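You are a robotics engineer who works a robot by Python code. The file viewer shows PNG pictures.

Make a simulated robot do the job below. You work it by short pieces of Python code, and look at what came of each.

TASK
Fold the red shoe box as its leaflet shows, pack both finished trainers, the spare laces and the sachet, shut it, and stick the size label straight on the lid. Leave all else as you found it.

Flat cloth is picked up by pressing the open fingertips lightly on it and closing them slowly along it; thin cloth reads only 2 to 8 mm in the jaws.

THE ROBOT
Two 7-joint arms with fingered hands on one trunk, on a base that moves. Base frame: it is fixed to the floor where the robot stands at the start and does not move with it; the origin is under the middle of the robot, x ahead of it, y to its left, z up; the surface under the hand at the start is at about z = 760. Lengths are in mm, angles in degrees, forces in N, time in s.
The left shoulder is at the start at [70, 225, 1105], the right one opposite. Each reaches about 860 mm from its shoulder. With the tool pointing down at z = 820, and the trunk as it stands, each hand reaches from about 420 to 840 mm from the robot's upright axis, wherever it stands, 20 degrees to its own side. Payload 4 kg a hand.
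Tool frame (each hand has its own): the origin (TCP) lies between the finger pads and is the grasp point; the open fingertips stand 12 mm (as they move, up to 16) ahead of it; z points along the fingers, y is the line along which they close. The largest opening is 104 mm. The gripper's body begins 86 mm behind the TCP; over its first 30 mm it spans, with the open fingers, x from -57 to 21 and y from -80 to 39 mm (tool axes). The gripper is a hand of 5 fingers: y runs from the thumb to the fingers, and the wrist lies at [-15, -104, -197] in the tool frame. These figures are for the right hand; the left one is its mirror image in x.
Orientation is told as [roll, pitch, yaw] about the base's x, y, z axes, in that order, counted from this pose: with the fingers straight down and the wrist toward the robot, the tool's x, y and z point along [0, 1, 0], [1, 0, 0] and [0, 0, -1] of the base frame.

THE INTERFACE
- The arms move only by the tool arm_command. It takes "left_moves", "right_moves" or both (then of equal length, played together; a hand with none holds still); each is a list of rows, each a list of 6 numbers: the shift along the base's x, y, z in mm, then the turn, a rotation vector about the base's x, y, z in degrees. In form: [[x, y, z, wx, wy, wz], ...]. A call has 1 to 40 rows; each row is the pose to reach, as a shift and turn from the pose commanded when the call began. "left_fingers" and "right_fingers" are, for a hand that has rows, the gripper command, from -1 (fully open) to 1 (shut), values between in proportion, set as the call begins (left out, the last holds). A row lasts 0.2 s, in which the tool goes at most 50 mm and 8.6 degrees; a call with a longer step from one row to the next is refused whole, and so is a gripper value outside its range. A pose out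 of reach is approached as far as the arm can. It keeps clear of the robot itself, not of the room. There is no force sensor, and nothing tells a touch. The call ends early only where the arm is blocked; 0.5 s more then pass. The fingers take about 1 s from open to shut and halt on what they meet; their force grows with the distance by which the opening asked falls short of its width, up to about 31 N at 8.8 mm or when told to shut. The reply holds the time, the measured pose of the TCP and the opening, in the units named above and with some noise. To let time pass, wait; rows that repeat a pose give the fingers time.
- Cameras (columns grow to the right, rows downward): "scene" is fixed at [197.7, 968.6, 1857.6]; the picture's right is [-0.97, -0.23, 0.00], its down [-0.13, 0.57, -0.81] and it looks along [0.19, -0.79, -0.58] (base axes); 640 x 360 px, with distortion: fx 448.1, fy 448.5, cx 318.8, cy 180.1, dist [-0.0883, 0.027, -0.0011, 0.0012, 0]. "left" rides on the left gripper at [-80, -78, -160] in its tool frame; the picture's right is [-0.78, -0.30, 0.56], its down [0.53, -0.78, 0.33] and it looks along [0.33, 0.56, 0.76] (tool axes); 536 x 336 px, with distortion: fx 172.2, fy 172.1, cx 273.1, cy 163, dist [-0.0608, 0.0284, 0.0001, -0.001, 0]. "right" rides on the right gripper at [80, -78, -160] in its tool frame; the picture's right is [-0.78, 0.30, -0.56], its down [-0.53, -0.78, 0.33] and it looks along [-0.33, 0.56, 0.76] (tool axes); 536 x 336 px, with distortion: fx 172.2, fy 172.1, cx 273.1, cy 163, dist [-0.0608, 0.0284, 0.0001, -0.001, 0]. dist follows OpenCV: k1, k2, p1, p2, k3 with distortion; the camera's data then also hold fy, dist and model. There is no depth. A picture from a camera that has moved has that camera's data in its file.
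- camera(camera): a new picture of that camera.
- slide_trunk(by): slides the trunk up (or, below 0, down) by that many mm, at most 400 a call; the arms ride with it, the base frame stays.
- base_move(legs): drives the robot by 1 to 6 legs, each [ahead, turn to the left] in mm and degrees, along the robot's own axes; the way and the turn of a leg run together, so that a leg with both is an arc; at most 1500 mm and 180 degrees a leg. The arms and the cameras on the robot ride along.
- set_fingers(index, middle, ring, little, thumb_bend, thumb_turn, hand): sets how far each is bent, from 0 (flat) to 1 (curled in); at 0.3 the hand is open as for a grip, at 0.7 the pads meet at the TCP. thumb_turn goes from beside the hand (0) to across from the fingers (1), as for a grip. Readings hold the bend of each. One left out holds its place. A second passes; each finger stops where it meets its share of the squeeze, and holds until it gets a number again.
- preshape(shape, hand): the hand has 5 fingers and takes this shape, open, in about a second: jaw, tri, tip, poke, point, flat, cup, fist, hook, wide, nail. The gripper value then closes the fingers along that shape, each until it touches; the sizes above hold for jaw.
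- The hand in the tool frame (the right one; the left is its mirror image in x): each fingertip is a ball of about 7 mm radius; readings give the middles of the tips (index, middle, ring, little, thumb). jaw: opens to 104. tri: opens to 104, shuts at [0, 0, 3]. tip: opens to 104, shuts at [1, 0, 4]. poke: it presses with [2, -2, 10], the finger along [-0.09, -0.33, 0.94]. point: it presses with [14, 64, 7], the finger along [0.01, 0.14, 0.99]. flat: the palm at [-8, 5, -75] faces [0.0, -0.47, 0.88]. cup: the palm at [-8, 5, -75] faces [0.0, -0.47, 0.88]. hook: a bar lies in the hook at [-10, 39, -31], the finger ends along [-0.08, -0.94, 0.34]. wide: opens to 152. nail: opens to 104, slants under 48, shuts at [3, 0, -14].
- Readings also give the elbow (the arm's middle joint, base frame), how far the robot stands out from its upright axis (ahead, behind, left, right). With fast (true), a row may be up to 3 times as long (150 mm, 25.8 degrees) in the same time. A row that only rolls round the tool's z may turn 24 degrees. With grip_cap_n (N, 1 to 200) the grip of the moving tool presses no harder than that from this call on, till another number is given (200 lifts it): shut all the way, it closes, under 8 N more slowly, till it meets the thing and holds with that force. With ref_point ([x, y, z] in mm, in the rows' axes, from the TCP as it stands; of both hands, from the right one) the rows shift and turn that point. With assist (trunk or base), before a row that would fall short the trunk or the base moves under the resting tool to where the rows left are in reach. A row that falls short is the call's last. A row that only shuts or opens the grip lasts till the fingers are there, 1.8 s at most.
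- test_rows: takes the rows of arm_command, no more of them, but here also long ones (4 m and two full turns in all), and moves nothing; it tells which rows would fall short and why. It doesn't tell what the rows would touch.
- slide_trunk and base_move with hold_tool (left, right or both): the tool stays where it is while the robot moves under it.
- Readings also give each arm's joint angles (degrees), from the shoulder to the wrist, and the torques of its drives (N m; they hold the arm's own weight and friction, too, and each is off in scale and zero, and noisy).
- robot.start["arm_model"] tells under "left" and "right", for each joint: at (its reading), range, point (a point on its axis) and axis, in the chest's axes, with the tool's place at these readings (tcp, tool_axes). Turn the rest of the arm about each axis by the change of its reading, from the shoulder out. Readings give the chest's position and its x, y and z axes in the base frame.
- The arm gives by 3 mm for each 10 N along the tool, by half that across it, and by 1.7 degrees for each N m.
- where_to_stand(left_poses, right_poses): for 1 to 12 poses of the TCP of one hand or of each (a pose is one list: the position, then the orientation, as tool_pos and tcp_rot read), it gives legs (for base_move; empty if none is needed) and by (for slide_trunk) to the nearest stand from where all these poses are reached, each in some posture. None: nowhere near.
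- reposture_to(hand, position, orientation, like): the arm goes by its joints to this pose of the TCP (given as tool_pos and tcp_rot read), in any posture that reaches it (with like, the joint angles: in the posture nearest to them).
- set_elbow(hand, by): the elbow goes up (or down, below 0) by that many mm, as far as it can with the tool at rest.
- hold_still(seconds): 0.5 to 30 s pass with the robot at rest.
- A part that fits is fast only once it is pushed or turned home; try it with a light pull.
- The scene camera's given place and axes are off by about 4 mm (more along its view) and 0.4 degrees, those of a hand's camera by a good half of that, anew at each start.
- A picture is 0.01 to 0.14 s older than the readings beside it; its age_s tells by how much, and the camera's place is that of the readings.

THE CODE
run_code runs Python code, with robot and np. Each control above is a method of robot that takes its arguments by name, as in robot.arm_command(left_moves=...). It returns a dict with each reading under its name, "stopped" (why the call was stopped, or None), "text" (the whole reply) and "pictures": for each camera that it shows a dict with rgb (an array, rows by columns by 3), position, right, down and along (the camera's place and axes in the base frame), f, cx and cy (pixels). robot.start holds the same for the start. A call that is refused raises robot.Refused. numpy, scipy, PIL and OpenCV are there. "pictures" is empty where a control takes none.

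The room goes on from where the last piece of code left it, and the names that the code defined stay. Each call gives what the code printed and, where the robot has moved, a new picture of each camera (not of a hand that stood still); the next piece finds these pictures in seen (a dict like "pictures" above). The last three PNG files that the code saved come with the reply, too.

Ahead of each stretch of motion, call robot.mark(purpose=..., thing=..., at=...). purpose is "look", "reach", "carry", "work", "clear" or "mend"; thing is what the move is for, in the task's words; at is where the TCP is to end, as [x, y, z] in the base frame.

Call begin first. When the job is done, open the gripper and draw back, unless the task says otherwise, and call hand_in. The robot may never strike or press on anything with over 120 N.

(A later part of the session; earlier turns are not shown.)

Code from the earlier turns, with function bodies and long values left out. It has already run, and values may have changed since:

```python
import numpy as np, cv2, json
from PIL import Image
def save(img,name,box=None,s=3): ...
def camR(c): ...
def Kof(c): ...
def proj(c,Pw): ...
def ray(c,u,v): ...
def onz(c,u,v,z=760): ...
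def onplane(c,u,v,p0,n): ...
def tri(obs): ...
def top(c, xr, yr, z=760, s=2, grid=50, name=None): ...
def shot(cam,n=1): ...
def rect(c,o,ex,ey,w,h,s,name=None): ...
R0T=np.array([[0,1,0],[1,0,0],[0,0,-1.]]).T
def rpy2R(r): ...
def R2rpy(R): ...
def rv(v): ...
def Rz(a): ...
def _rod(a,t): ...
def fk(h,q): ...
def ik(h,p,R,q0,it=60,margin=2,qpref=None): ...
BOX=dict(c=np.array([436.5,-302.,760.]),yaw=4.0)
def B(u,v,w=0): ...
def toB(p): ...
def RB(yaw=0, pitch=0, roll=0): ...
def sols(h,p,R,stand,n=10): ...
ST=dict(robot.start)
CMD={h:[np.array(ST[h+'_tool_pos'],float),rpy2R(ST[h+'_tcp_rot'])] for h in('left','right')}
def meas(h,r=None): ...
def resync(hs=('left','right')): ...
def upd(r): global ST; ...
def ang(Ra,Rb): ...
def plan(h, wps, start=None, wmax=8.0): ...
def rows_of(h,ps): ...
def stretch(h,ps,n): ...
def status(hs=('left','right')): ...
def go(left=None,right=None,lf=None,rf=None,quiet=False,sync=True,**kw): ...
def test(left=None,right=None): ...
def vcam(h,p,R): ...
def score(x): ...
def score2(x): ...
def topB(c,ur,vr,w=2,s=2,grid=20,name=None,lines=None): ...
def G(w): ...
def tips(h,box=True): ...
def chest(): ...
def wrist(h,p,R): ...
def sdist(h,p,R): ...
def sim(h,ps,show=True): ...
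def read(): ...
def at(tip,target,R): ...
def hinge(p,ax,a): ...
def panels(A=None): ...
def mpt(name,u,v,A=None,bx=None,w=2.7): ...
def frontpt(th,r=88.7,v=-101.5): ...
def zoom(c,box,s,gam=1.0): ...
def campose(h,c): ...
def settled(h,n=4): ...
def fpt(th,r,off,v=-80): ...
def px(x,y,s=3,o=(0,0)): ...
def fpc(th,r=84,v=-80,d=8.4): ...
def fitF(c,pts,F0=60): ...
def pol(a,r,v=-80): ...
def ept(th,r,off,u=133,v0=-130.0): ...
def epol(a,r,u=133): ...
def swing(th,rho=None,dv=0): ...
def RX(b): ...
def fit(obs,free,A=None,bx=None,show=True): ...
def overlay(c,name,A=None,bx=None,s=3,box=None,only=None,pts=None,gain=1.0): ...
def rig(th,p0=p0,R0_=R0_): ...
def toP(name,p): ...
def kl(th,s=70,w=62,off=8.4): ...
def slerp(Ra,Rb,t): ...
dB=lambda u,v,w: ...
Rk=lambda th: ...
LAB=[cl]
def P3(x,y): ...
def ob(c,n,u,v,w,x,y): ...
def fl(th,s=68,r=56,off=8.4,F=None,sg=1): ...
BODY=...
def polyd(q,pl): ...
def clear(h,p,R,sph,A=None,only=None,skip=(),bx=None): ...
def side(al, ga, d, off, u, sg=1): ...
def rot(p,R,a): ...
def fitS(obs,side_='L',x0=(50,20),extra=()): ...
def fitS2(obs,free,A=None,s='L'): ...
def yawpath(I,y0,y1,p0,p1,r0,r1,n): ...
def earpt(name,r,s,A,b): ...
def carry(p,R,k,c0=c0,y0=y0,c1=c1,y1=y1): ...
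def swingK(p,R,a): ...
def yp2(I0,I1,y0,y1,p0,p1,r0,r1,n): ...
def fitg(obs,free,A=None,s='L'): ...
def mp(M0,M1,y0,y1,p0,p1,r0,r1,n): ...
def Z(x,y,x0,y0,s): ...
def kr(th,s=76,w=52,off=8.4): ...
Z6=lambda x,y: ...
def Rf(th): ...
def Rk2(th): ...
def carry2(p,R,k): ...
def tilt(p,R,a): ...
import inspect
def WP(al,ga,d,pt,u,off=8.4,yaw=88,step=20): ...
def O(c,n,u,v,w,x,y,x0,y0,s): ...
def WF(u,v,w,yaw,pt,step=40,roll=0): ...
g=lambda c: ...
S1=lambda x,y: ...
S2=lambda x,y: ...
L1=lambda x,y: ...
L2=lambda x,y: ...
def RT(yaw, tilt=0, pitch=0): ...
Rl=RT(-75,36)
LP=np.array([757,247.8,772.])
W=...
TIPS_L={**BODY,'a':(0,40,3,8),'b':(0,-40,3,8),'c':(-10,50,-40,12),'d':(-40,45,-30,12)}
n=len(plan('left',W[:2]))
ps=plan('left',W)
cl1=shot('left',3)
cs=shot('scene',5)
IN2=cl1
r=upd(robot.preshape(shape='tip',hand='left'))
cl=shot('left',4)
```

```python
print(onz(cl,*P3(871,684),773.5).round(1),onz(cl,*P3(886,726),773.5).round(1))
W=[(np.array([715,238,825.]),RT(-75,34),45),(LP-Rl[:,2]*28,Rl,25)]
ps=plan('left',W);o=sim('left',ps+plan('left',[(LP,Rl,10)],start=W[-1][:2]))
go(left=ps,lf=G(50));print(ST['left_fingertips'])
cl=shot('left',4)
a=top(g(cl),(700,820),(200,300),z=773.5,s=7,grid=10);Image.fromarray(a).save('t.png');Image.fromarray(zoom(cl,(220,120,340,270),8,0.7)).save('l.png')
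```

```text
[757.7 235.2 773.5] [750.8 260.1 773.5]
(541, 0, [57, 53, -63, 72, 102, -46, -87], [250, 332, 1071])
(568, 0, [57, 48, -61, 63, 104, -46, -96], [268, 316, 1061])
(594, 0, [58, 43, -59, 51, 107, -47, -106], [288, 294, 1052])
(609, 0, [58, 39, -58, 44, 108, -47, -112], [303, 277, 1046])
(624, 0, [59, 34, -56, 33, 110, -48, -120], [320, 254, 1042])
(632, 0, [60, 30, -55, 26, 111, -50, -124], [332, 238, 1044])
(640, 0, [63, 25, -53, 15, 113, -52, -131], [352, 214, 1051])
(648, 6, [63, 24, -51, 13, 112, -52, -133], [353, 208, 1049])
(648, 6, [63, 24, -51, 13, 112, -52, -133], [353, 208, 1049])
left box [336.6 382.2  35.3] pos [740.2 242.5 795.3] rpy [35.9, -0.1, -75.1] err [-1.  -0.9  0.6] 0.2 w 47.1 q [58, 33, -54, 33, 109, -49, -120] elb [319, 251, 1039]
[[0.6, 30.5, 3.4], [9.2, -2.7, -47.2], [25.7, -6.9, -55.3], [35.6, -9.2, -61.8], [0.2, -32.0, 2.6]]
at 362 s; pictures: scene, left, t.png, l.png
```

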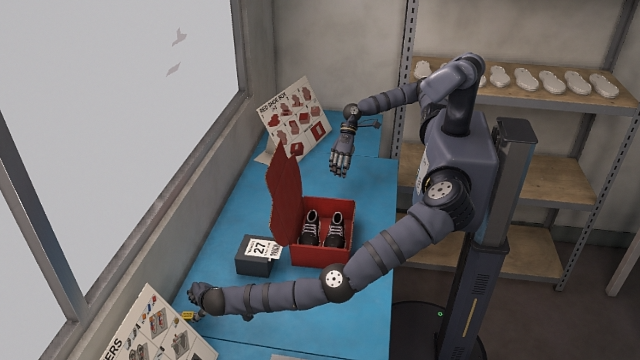

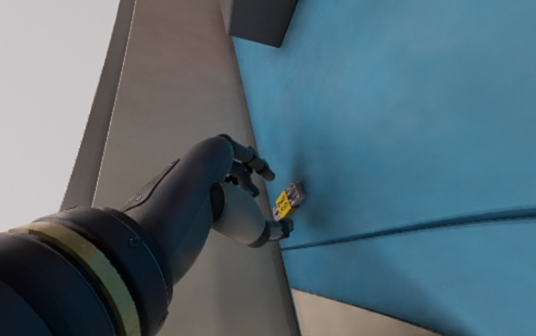

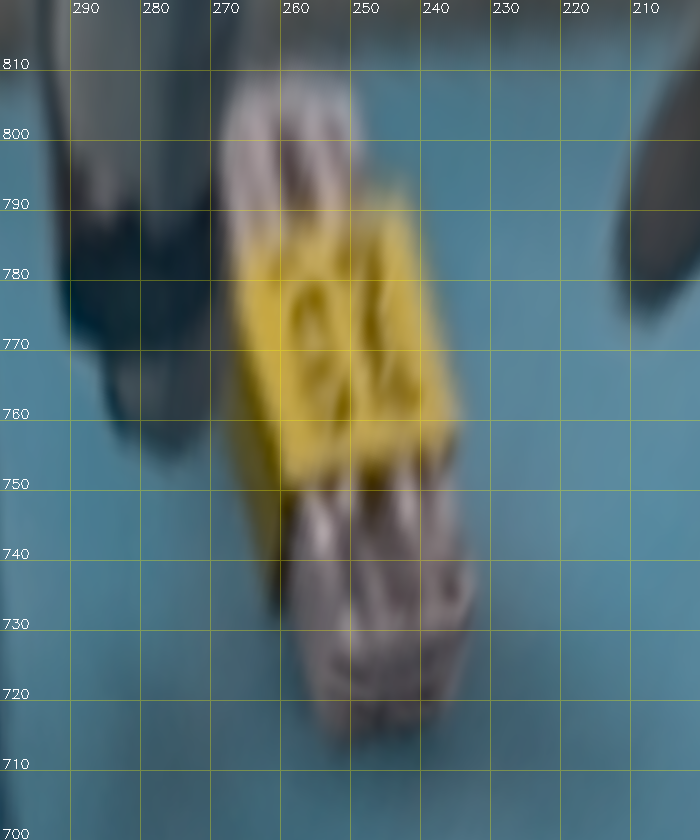

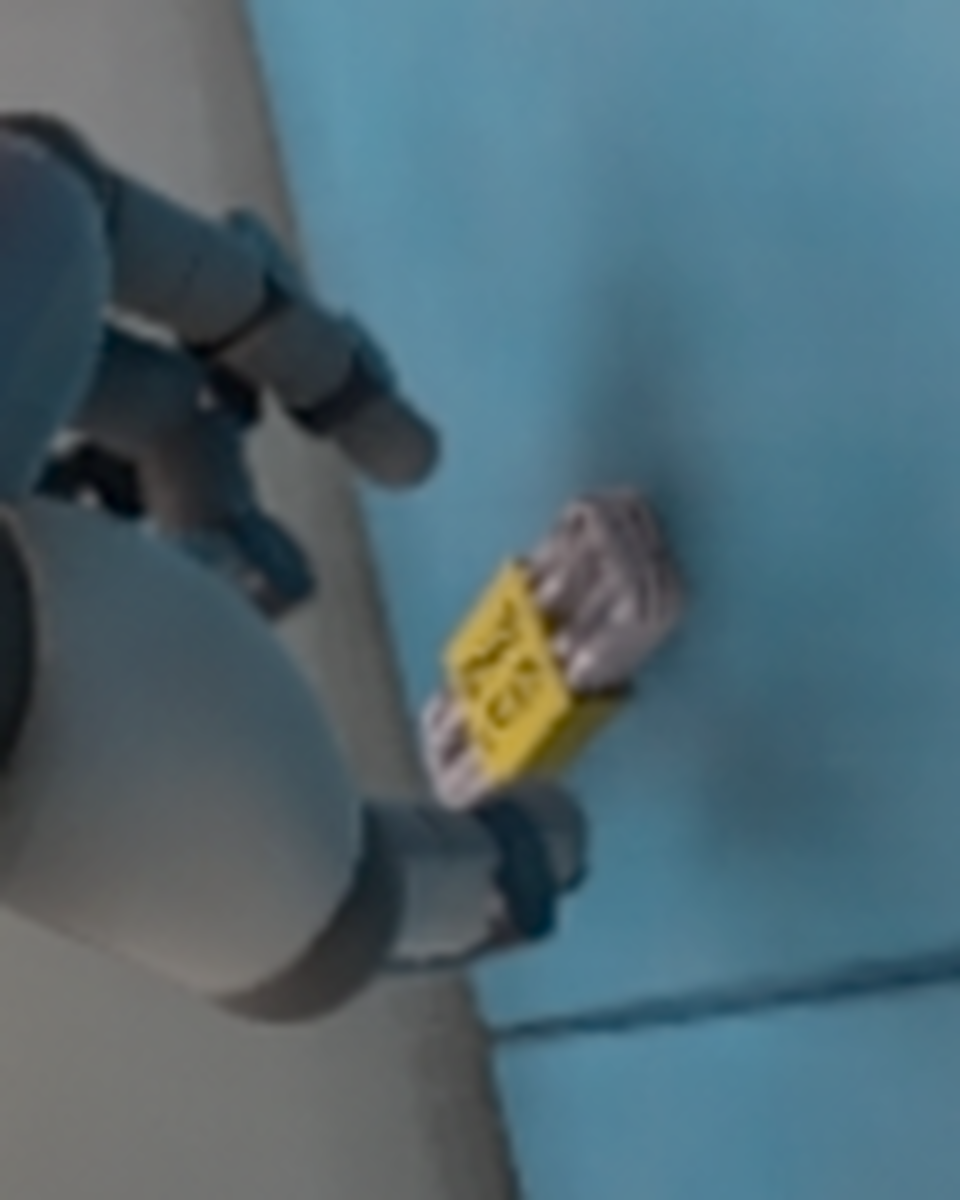

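```python
for yaw,tl,x in [(-75,42,755),(-72,42,752),(-70,42,752),(-70,44,752),(-72,45,752),(-70,42,746)]:
    p=np.array([x,247+(x-755)*0.25,771.5]);R=RT(yaw,tl);print(yaw,tl,x,round(sdist('left',p,R)),(p+R@np.array([-80,-78,-160])).round(0))
```

```text
-75 42 755 635 [574. 279. 837.]
-72 42 752 626 [570. 269. 837.]
-70 42 752 623 [569. 263. 837.]
-70 44 752 620 [567. 262. 831.]
-72 45 752 622 [566. 268. 828.]
-70 42 746 617 [563. 261. 837.]
at 362 s; pictures: none, as the robot has not moved
```

```python
Rl=RT(-72,42);LP=np.array([753.5,247,770.])
W=[(LP-Rl[:,2]*10,Rl,10),(LP,Rl,6)]
go(left=plan('left',W));print(tips('left',False)[[0,4]])
go(left=[tuple(CMD['left'])],lf=1,grip_cap_n=10);print(tips('left',False)[[0,4]],ST['left_fingertips'])
cl=shot('left',4);Image.fromarray(zoom(cl,(220,120,340,270),8,0.7)).save('l.png');GL=cl
```

```text
left box [349.2 386.5  10.7] pos [752.2 248.1 770.7] rpy [42.1, -0.2, -72.2] err [-1.2  1.2  0.7] 0.3 w 48.4 q [55, 30, -49, 30, 110, -42, -128] elb [316, 239, 1024]
[[764.8 218.3 768.5]
 [744.  279.5 768.3]]
left box [349.3 386.4  10.6] pos [752.4 248.  770.6] rpy [42.1, -0.1, -72.2] err [-1.   1.1  0.6] 0.2 w 23.6 q [55, 30, -49, 30, 110, -42, -128] elb [322, 239, 1025]
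[[761.7 229.9 767.6]
 [748.6 267.8 768. ]] [[0.4, 20.1, 4.5], [9.2, -2.7, -47.2], [25.7, -6.9, -55.3], [37.0, -9.1, -61.6], [0.1, -20.0, 3.5]]
at 365 s; pictures: scene, left, l.png
```

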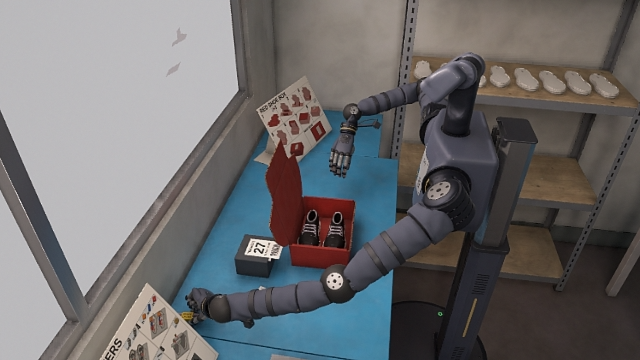

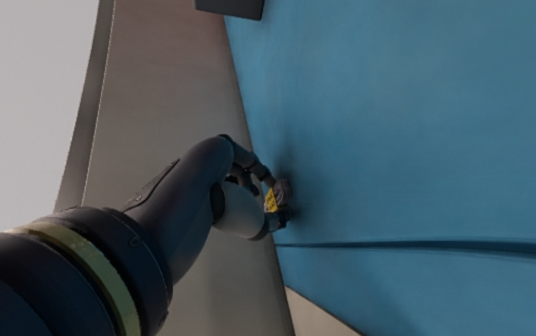

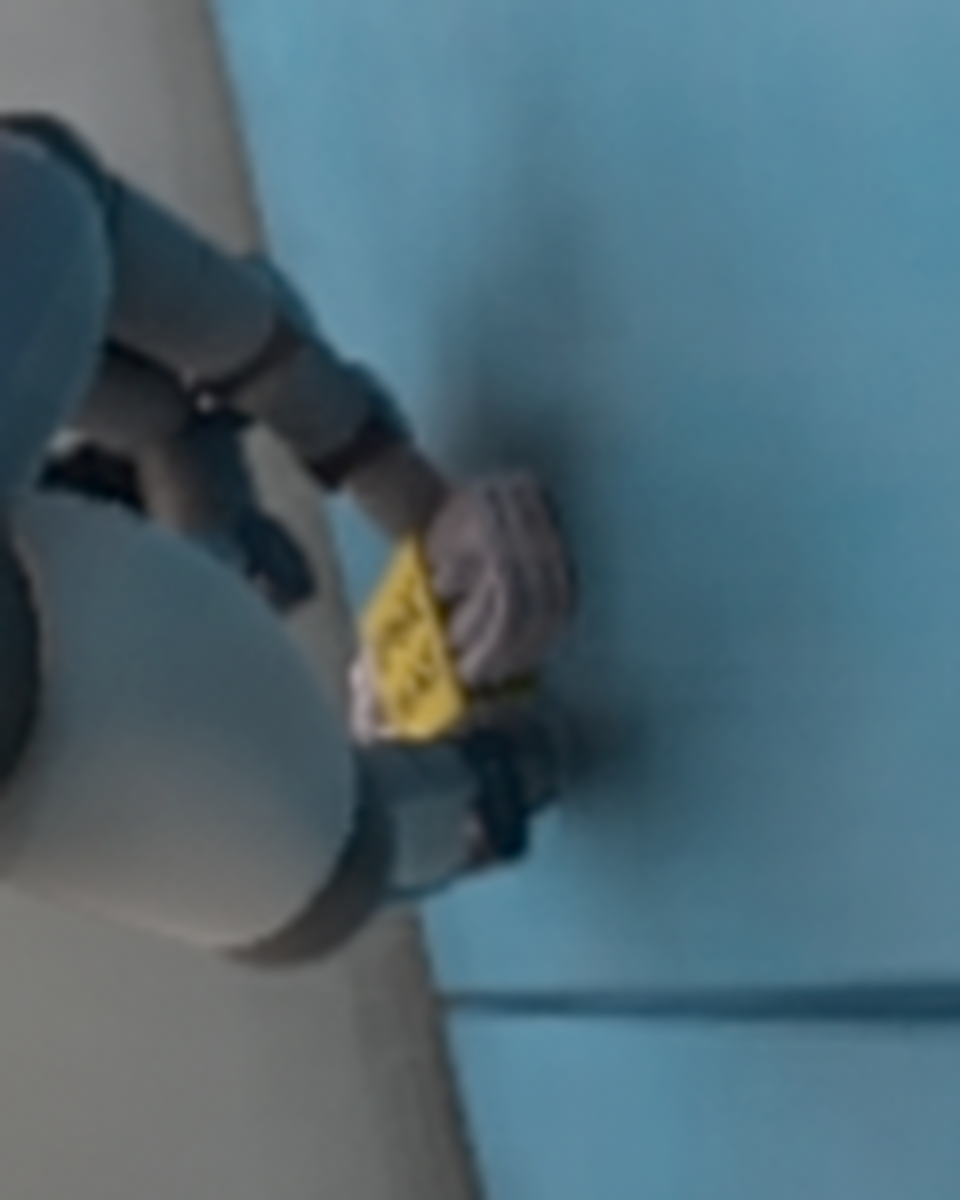

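```python
robot.mark(purpose='carry',thing='spare laces',at=B(8,-75,50).round().tolist())
W=[(LP+[-3,0,10],Rl,8),(np.array([715,228,840.]),RT(-70,38),35)]
go(left=plan('left',W));cl=shot('left',3);print(ST['left_gripper_width'])
Image.fromarray(np.hstack([zoom(GL,(240,150,320,240),8,0.7),zoom(cl,(240,150,320,240),8,0.7)])).save('l.png')
if 18<ST['left_gripper_width']<28:
    r=upd(robot.base_move(legs=[[-90,0]],hold_tool='right'));print(r['stopped'],r['robot x, y, heading']);resync(['left','right']);status()
cs=shot('scene',5);Image.fromarray(zoom(cs,(180,230,300,330),10,0.8)).save('s.png')
```

```text
left box [311.  369.9  78.8] pos [716.  227.6 838.8] rpy [38.2, 0.1, -70.1] err [ 1.  -0.5 -1.2] 0.2 w 23.0 q [56, 46, -62, 62, 100, -37, -93] elb [274, 308, 1054]
23.0
None [-60.8, -169.5, 4.2]
left box [218.7 373.4  79.8] pos [623.9 221.3 839.8] rpy [38.2, 0.2, -70.2] err [0. 0. 0.] 0.0 w 23.0 q [56, 46, -62, 62, 100, -37, -93] elb [179, 304, 1054]
right box [ -47.5 -238.9  149.4] pos [ 423.6 -415.6  909.4] rpy [0.1, -9.9, 85.3] err [0. 0. 0.] 0.0 w 58.1 q [31, 64, -30, 99, 110, -74, -64] elb [140, -672, 1051]
at 368 s; pictures: scene, left, l.png, s.png
```

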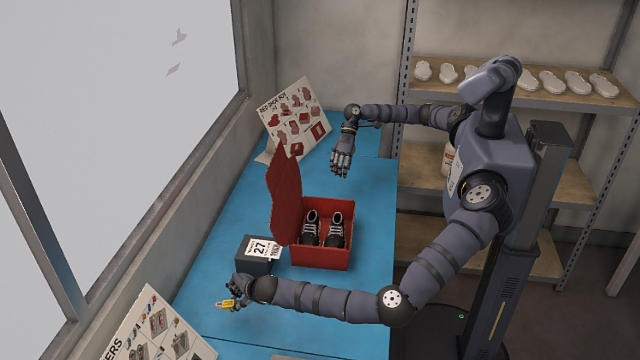

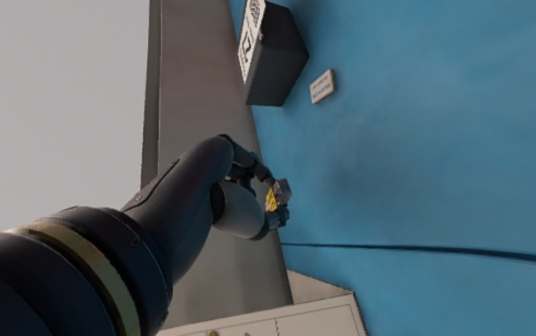

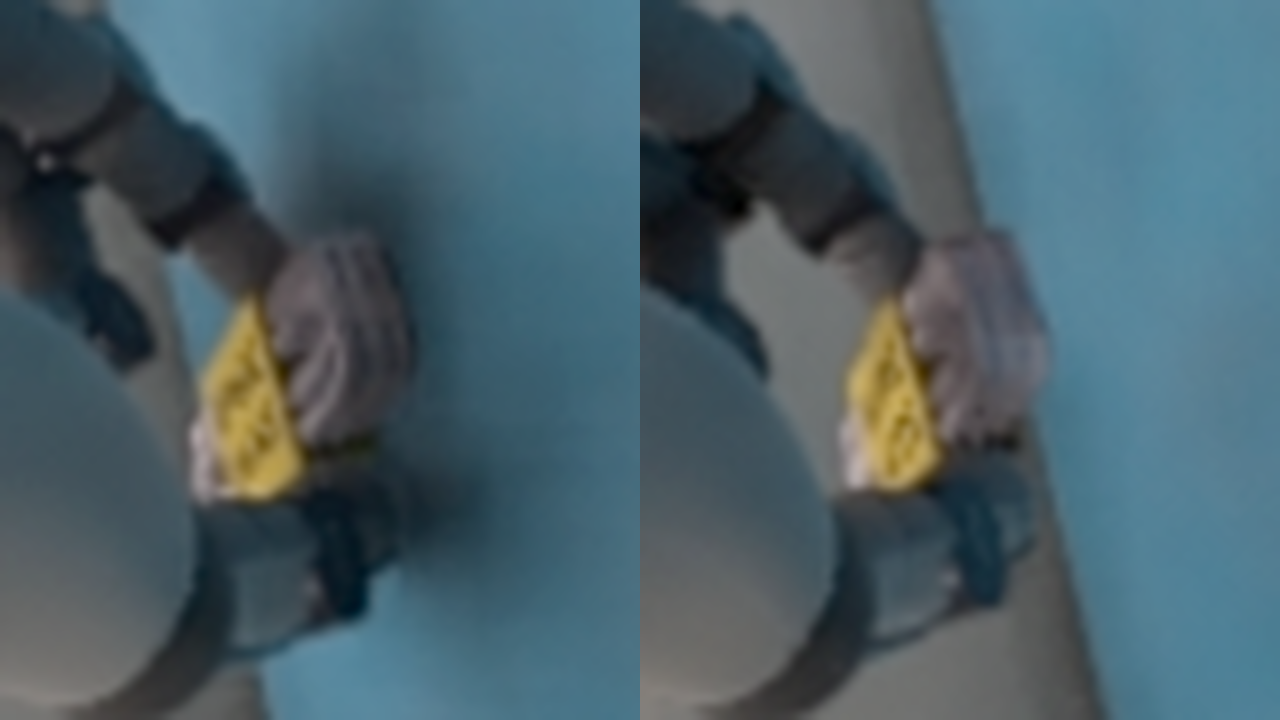

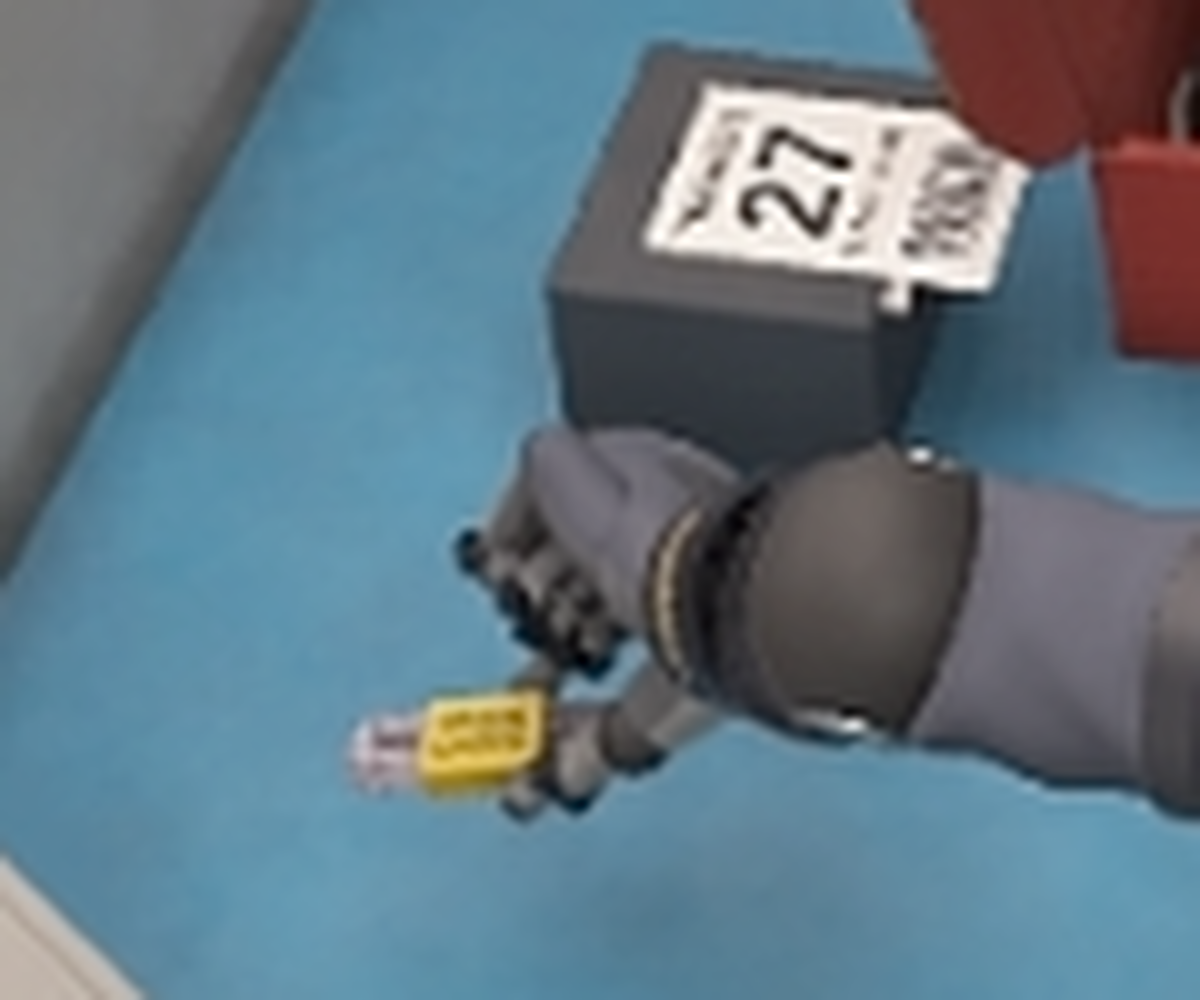

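```python
c=IN2
print('back collar',[toB(onz(c,*P3(*p),834)).round(0).tolist() for p in [(850,452),(947,378),(912,432),(890,392)]])
print('front collar',[toB(onz(c,*P3(*p),834)).round(0).tolist() for p in [(926,598),(1057,512),(1010,580),(978,522)]])
print('back sole',[toB(onz(c,*P3(*p),782)).round(0).tolist() for p in [(800,602),(850,580),(900,525),(970,480),(1015,425)]])
print('front sole',[toB(onz(c,*P3(*p),782)).round(0).tolist() for p in [(900,727),(985,660),(1080,600),(1121,550)]])
Rp=RT(BOX['yaw']+3,-20,4)
W=[(np.array([540,190,880.]),RT(-66,25),45),(np.array([440,110,915.]),RT(-52,8),48),(B(-25,90,165),RT(-22,-8,2),48),(B(8,-20,160),Rp,45),(B(9,-45,150),Rp,40)]
ps=plan('left',W);pd=plan('left',[(B(9,-45,86),Rp,20)],start=W[-1][:2]);sim('left',ps+pd);r=test(left=ps+pd)
ax=np.array([np.cos(np.radians(42)),0,np.sin(np.radians(42))])
SP={**BODY,'a':(0,20,3,8),'b':(0,-20,3,8),'c':(0,45,-40,12),'d':(-40,35,-45,12),'e':(-56*ax[0],0,3+56*ax[2],14)}
for p,R in ps+pd: print(toB(p).round(0),clear('left',p,R,SP))
```

```text
back collar [[55.0, -11.0, 74.0], [54.0, -77.0, 74.0], [40.0, -46.0, 74.0], [71.0, -48.0, 74.0]]
front collar [[-39.0, -10.0, 74.0], [-39.0, -78.0, 74.0], [-53.0, -47.0, 74.0], [-23.0, -49.0, 74.0]]
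back sole [[23.0, 81.0, 22.0], [16.0, 42.0, 22.0], [28.0, -3.0, 22.0], [25.0, -53.0, 22.0], [37.0, -91.0, 22.0]]
front sole [[-73.0, 50.0, 22.0], [-64.0, -8.0, 22.0], [-62.0, -63.0, 22.0], [-52.0, -92.0, 22.0]]
(543, 0, [58, 51, -65, 71, 96, -39, -81], [164, 321, 1071])
(497, 0, [61, 59, -68, 86, 92, -44, -62], [138, 346, 1096])
(431, 0, [63, 64, -70, 103, 83, -49, -30], [118, 360, 1113])
(382, 0, [64, 62, -71, 114, 73, -53, 0], [127, 355, 1112])
(356, 0, [64, 53, -72, 120, 58, -59, 30], [167, 328, 1092])
(345, 0, [63, 41, -72, 122, 46, -70, 55], [212, 280, 1065])
(359, 0, [60, 32, -72, 119, 36, -76, 71], [235, 239, 1043])
(382, 0, [58, 22, -72, 114, 26, -83, 85], [252, 189, 1022])
(414, 0, [57, 13, -74, 107, 20, -85, 92], [264, 140, 1010])
(423, 0, [55, 14, -76, 105, 17, -82, 93], [255, 141, 997])
(434, 0, [52, 14, -78, 102, 14, -78, 94], [246, 142, 985])
(434, 0, [52, 14, -78, 102, 14, -78, 94], [246, 142, 985])
every row is in reach
left fingertips at the last pose, as now bent (base frame): [[478.0, -216.0, 843.0], [449.0, -191.0, 894.0], [444.0, -174.0, 895.0], [441.0, -161.0, 897.0], [442.0, -221.0, 841.0]]
[190. 366.  93.] (111, 'k1', 'DL')
[161. 359. 107.] (100, 'c', 'DL')
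[132. 351. 120.] (87, 'c', 'DL')
[ 96. 328. 132.] (67, 'c', 'DL')
[ 60. 305. 143.] (64, 'c', 'DL')
[ 24. 282. 155.] (75, 'd', 'DL')
[ 14. 244. 157.] (62, 'd', 'DL')
[  4. 205. 159.] (61, 'd', 'DL')
[ -5. 167. 161.] (54, 'e', 'L')
[-15. 128. 163.] (21, 'e', 'L')
[-25.  90. 165.] (11, 'e', 'L2')
[-18.  68. 164.] (22, 'e', 'L2')
[-12.  46. 163.] (40, 'e', 'L2')
[ -5.  24. 162.] (61, 'e', 'L2')
[  1.   2. 161.] (71, 'c', 'lid')
[  8. -20. 160.] (65, 'c', 'lid')
[  9. -45. 150.] (61, 'c', 'lid')
[  9. -45. 134.] (57, 'c', 'lid')
[  9. -45. 118.] (49, 'e', 'base')
[  9. -45. 102.] (33, 'e', 'base')
[  9. -45.  86.] (17, 'e', 'base')
at 368 s; pictures: scene
```

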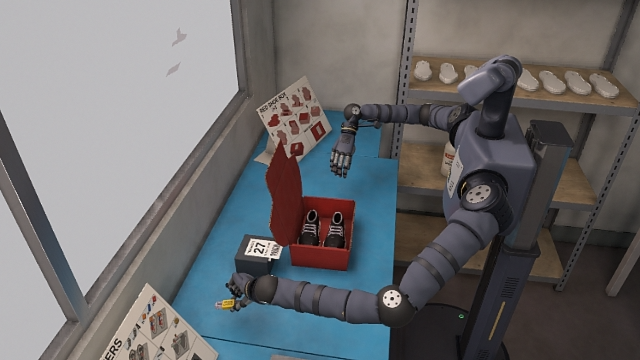

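```python
W=[(np.array([540,190,880.]),RT(-66,25),45),(np.array([440,110,922.]),RT(-52,8),48),(B(-25,90,175),RT(-22,-6,2),48),(B(8,-25,165),RT(4,-17,4),45),(B(8,-42,125),Rp,35),(B(8,-42,79),Rp,18)]
robot.mark(purpose='carry',thing='spare laces',at=W[-1][0].round().tolist())
go(left=plan('left',W));print(tips('left')[[0,4]])
cl=shot('left',3);cs=shot('scene',5)
Image.fromarray(zoom(cl,(170,80,420,300),5,0.6)).save('l.png');Image.fromarray(zoom(cs,(260,180,390,285),10,0.8)).save('s.png')
```

```text
left box [  7.5 -43.6  80.1] pos [ 457.8 -215.6  840.1] rpy [-19.9, -4.2, 9.0] err [-0.5 -1.6  1.1] 0.2 w 21.7 q [50, 14, -77, 102, 12, -78, 93] elb [240, 142, 975]
[[ 26.4 -44.1  77.6]
 [-10.8 -45.1  76.4]]
at 373 s; pictures: scene, left, l.png, s.png
```

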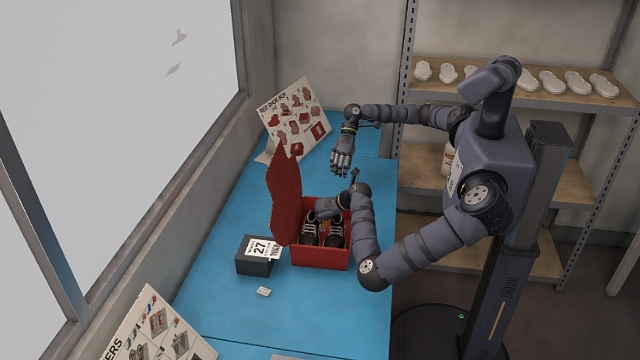

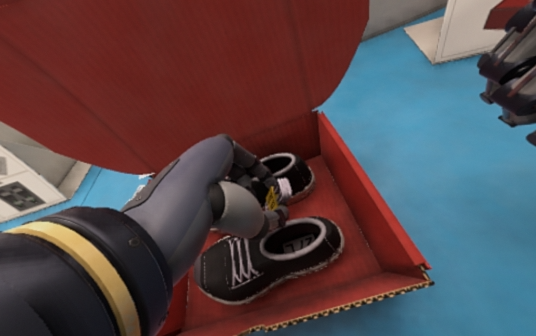

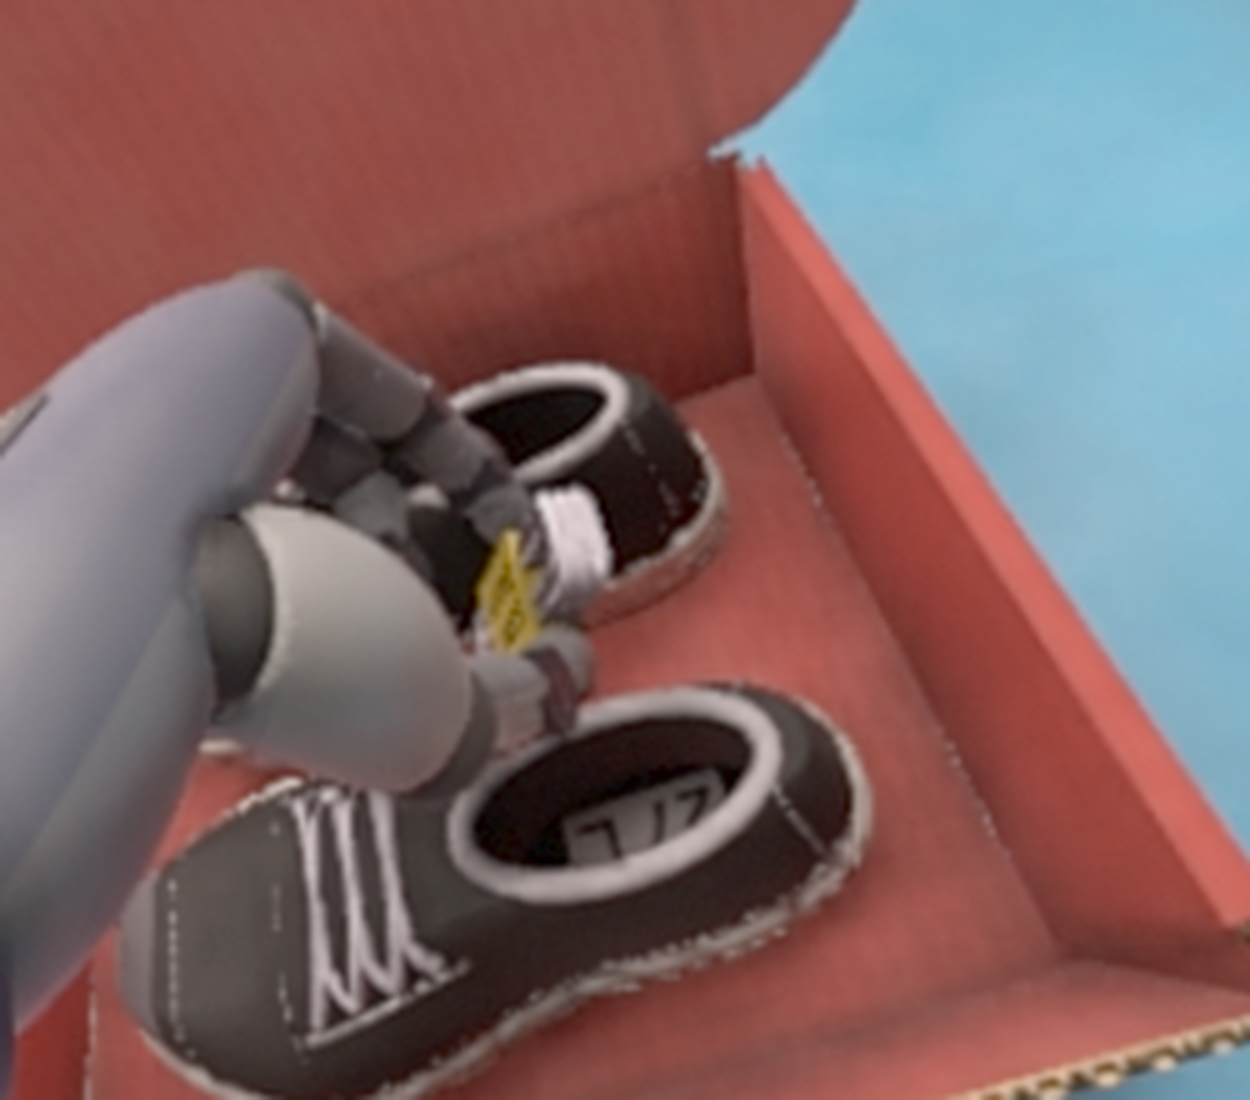

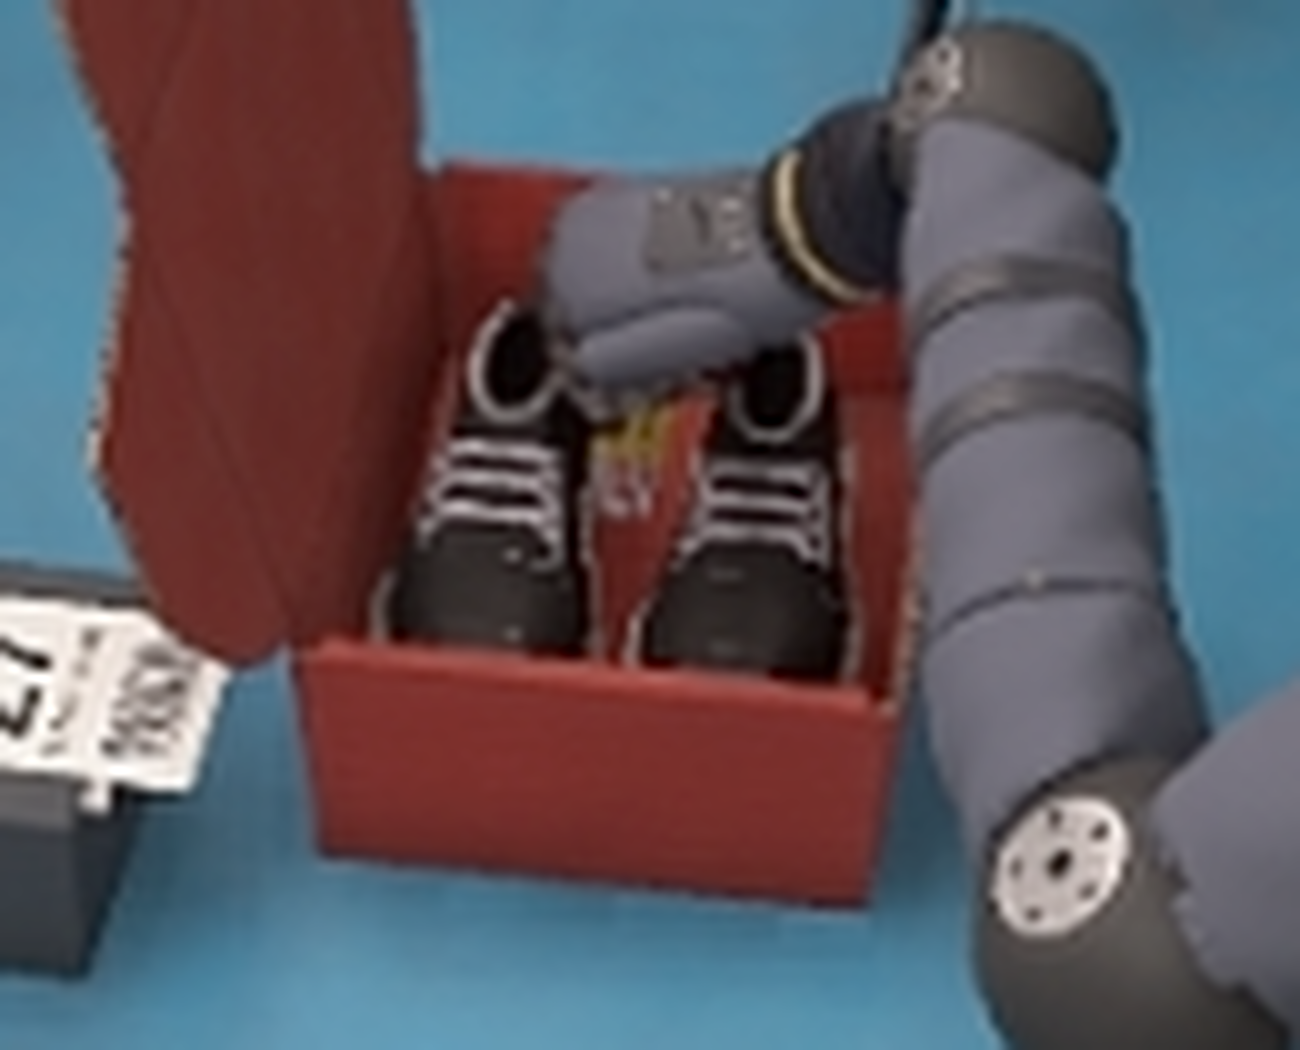

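```python
robot.mark(purpose='clear',thing='spare laces',at=B(5,-35,140).round().tolist())
go(left=[tuple(CMD['left'])],lf=G(33))
go(left=plan('left',[(B(6,-38,135),RT(BOX['yaw'],-12,4),30)]))
cl=shot('left',3);cs=shot('scene',5)
Image.fromarray(zoom(cl,(170,80,420,300),5,0.6)).save('l.png');Image.fromarray(zoom(cs,(260,180,390,285),10,0.8)).save('s.png')
a=top(g(LAB[-1]),(540,620),(65,145),z=767,s=8,grid=10);b=top(g(LAB[-2]),(540,620),(65,145),z=767,s=8,grid=10);Image.fromarray(np.hstack([a,b])).save('t.png');print(LAB[-1]['position'],LAB[-2]['position'])
```

```text
left box [  8.7 -42.6  78.8] pos [ 458.9 -214.5  838.8] rpy [-19.8, -4.2, 9.2] err [ 0.7 -0.6 -0.2] 0.3 w 32.4 q [50, 14, -77, 102, 12, -77, 93] elb [239, 143, 976]
left box [  7.1 -38.2 133.9] pos [ 456.8 -210.3  893.9] rpy [-11.9, -4.4, 6.1] err [ 1.1 -0.2 -1.1] 0.4 w 31.2 q [58, 12, -75, 104, 20, -89, 86] elb [270, 127, 1010]
[478.2 235.8 969.7] [398.5 229.5 970.5]
at 375 s; pictures: scene, left, l.png, s.png, t.png
```

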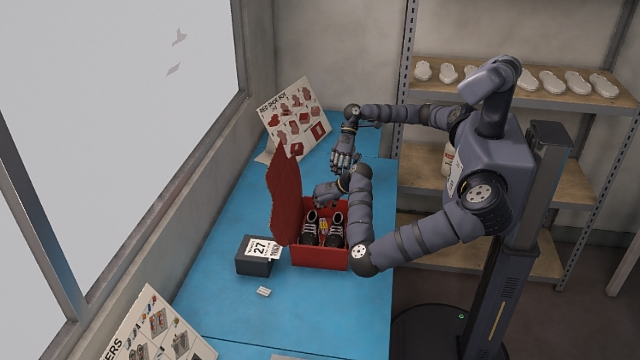

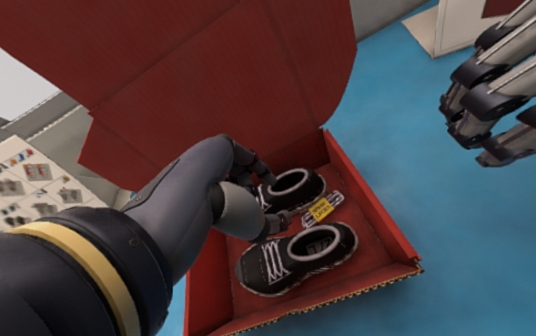

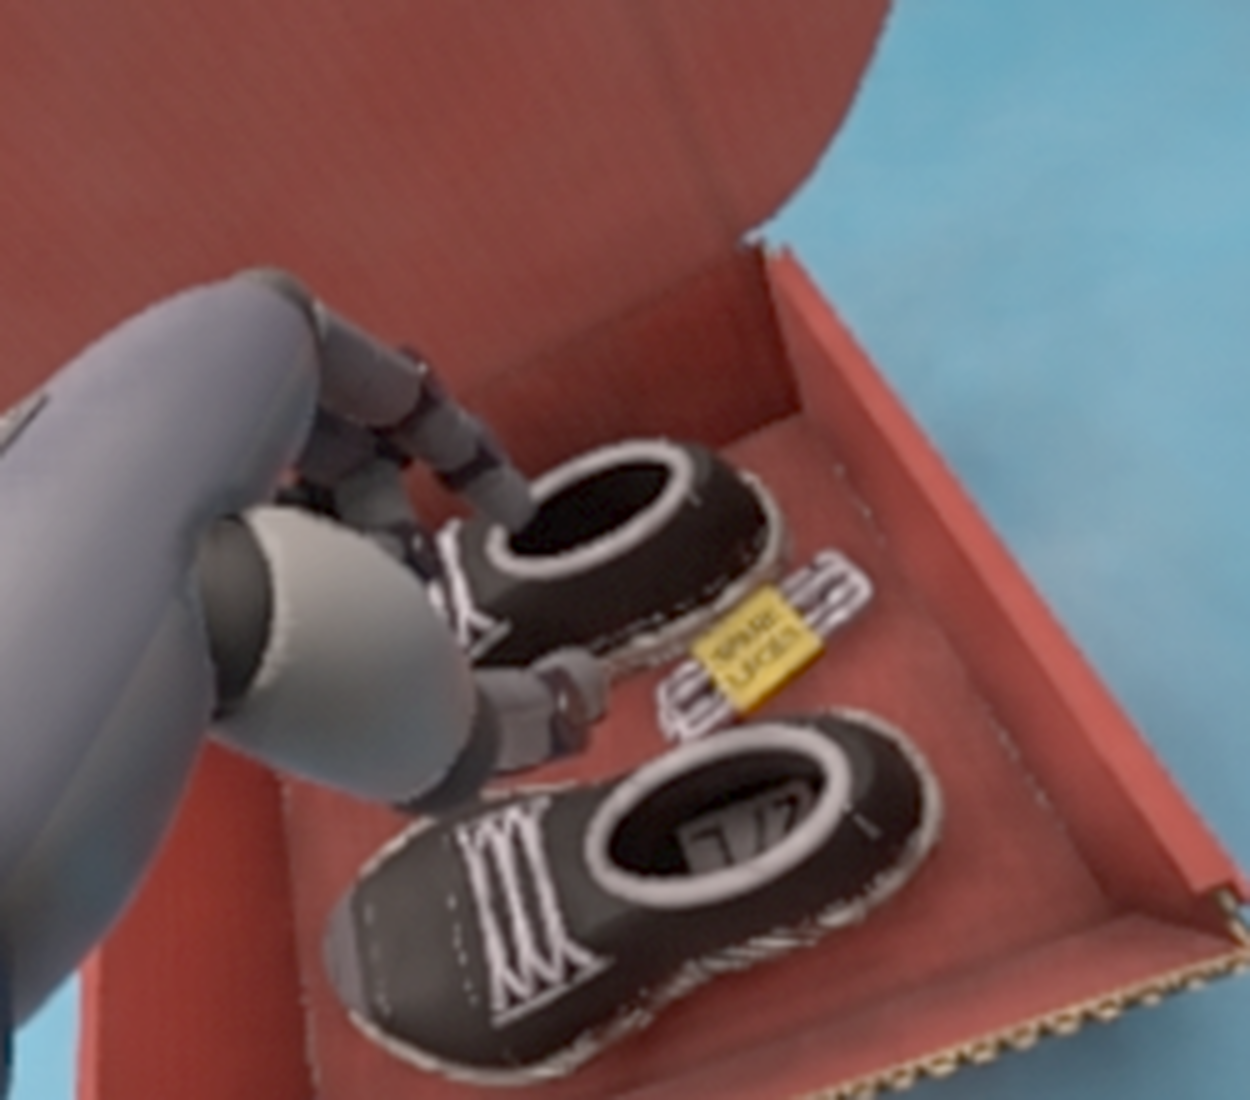

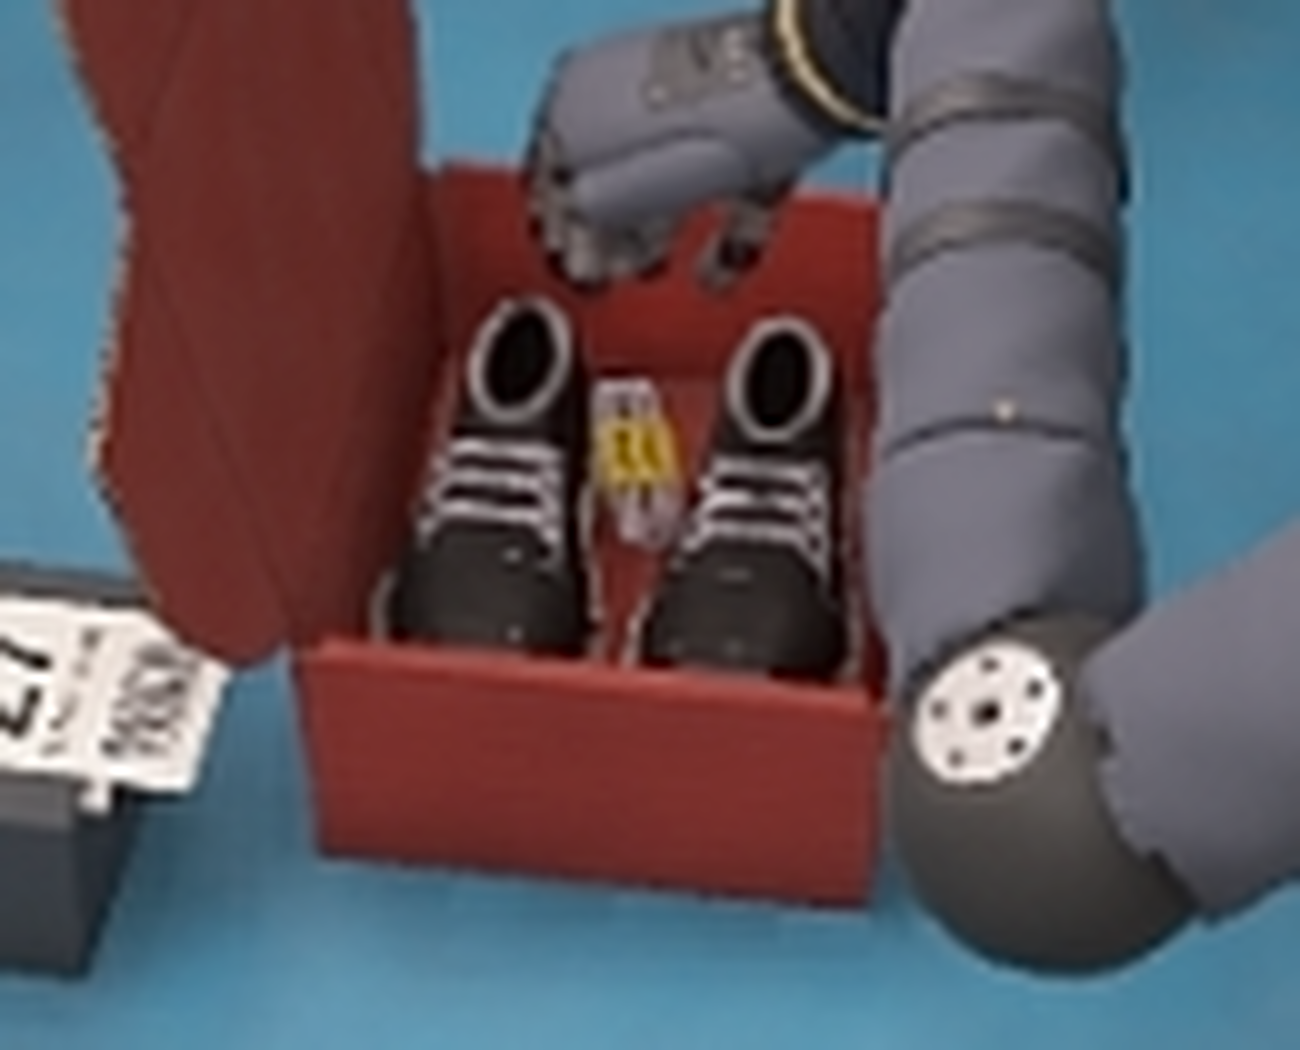

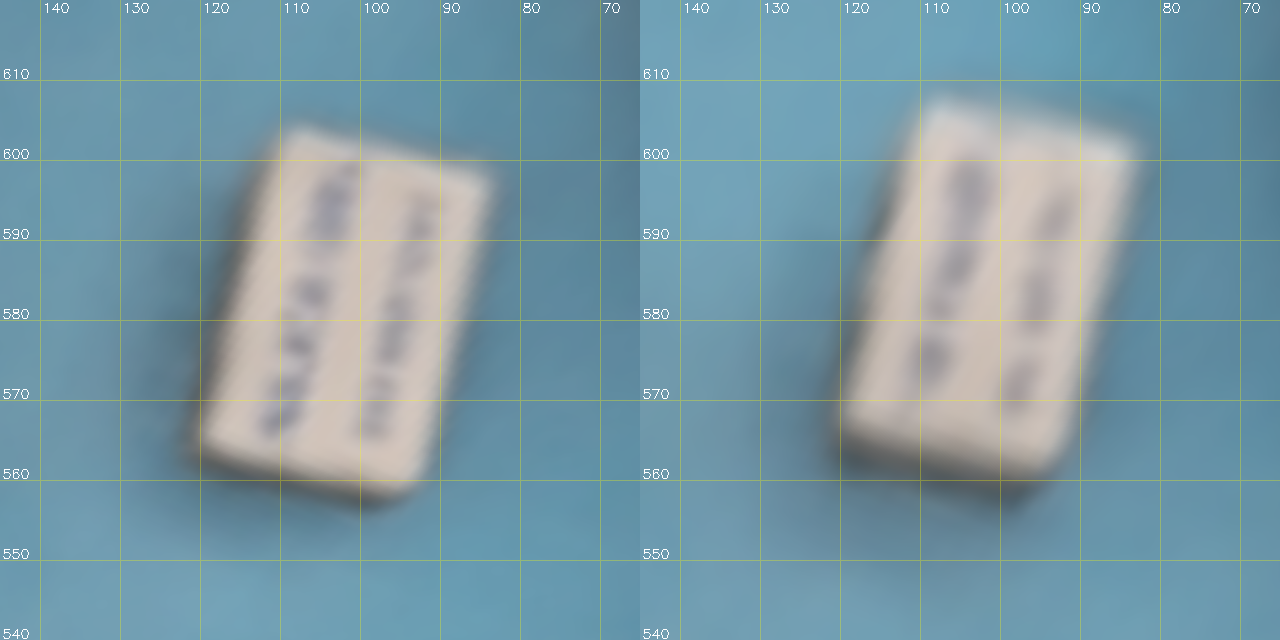

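```python
print('laces end',[toB(onz(cl,*Z(*p,170,80,5),775)).round(0) for p in [(835,555),(870,590),(665,690)]],'wall foot',toB(onz(cl,*Z(885,545,170,80,5),762.7)).round(0))
print('front sole',[toB(onz(cl,*Z(*p,170,80,5),782)).round(0) for p in [(500,1075),(800,910)]],'front crease',toB(onz(cl,*Z(900,1000,170,80,5),762.7)).round(0))
print('dispenser',[onz(LAB[-1],*P3(*p),760).round(0) for p in [(997,245),(883,376)]])
Rs=RT(-14,0,0);SP_=np.array([581,102,770.])
W=[(B(-20,30,150),RT(-4,-6,2),48),(np.array([400,10,915.]),RT(-14,0,0),48),(np.array([460,125,880.]),Rs,48),(np.array([565,118,825.]),Rs,48),(SP_+[0,0,24],Rs,35)]
ps=plan('left',W);sim('left',ps)
SPS={**BODY,'a':(0,38,3,8),'b':(0,-38,3,8),'c':(0,52,-40,12),'d':(-40,35,-45,12)}
print([clear('left',p,R,SPS) for p,R in ps+[(SP_,Rs)]])
```

```text
laces end [array([  30., -106.,   15.]), array([  14., -111.,   15.]), array([ 12., -36.,  15.])] wall foot [  30. -124.    3.]
front sole [array([-74.,  49.,  22.]), array([-62., -50.,  22.])] front crease [-89. -63.   3.]
dispenser [array([587.,  38., 760.]), array([694.,  47., 760.])]
(396, 0, [59, 18, -74, 111, 25, -89, 81], [262, 162, 1020])
(370, 0, [60, 24, -74, 117, 30, -89, 75], [254, 194, 1030])
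(352, 0, [60, 31, -73, 121, 33, -87, 71], [237, 231, 1039])
(337, 0, [60, 38, -72, 124, 36, -84, 66], [216, 265, 1050])
(325, 0, [60, 45, -71, 126, 40, -80, 61], [191, 297, 1063])
(318, 0, [60, 53, -70, 128, 44, -75, 55], [162, 325, 1078])
(341, 0, [59, 57, -69, 123, 46, -68, 48], [141, 340, 1086])
(368, 0, [58, 61, -69, 117, 50, -61, 41], [126, 349, 1092])
(399, 0, [58, 62, -69, 110, 54, -55, 34], [117, 355, 1096])
(436, 0, [58, 57, -70, 102, 54, -54, 30], [142, 338, 1083])
(473, 0, [59, 51, -70, 92, 55, -51, 26], [167, 319, 1071])
(511, 0, [60, 45, -71, 82, 57, -49, 21], [192, 295, 1062])
(522, 0, [59, 42, -72, 78, 56, -47, 21], [200, 285, 1054])
(533, 0, [59, 40, -72, 75, 55, -46, 21], [207, 273, 1047])
(533, 0, [59, 40, -72, 75, 55, -46, 21], [207, 273, 1047])
[(61, 'b', 'F'), (58, 'b', 'F'), (58, 'b', 'F'), (47, 'b', 'L2'), (48, 'a', 'L'), (62, 'a', 'L'), (63, 'c', 'DL'), (50, 'c', 'DL'), (65, 'c', 'DL'), (57, 'k1', 'DL'), (47, 'k1', 'DL'), (53, 'h1', 'DL'), (47, 'h1', 'DL'), (39, 'cam', 'DL'), (33, 'cam', 'DL')]
at 375 s; pictures: none, as the robot has not moved
```

```python
status()
cs=shot('scene',3); cl=shot('left',3); cr=shot('right',3)
save(cs['rgb'],'s.png',None,2) if False else None
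```

```text
left box [  7.1 -38.2 133.9] pos [ 456.8 -210.3  893.9] rpy [-11.9, -4.4, 6.1] err [ 1.1 -0.2 -1.1] 0.4 w 31.2 q [58, 12, -75, 104, 20, -89, 86] elb [270, 127, 1010]
right box [ -47.2 -238.9  149.1] pos [ 423.9 -415.6  909.1] rpy [0.1, -9.9, 85.3] err [ 0.3 -0.  -0.3] 0.0 w 58.1 q [31, 64, -30, 99, 110, -74, -64] elb [140, -672, 1051]
at 375 s; pictures: none, as the robot has not moved
```

```python
save(cs['rgb'],'s.png',(200,60,480,300),4)
save(g(cl)['rgb'] if isinstance(g(cl),dict) else g(cl),'l.png',None,3)
save(g(cr)['rgb'] if isinstance(g(cr),dict) else g(cr),'r.png',None,3)
print(W); print(len(ps), SP_)
```

```text
[(array([ 422.66511195, -145.326762  ,  910.        ]), array([[ 0.07301344,  0.99695636,  0.02733223],
       [ 0.99184482, -0.06971398, -0.10669497],
       [-0.10446479,  0.0348995 , -0.99391606]]), 48), (array([400.,  10., 915.]), array([[ 0.2419219 ,  0.97029573,  0.        ],
       [ 0.97029573, -0.2419219 ,  0.        ],
       [ 0.        ,  0.        , -1.        ]]), 48), (array([460., 125., 880.]), array([[ 0.2419219 ,  0.97029573,  0.        ],
       [ 0.97029573, -0.2419219 ,  0.        ],
       [ 0.        ,  0.        , -1.        ]]), 48), (array([565., 118., 825.]), array([[ 0.2419219 ,  0.97029573,  0.        ],
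       [ 0.97029573, -0.2419219 ,  0.        ],
       [ 0.        ,  0.        , -1.        ]]), 48), (array([581., 102., 794.]), array([[ 0.2419219 ,  0.97029573,  0.        ],
       [ 0.97029573, -0.2419219 ,  0.        ],
       [ 0.        ,  0.        , -1.        ]]), 35)]
14 [581. 102. 770.]
at 375 s; pictures: s.png, l.png, r.png
```

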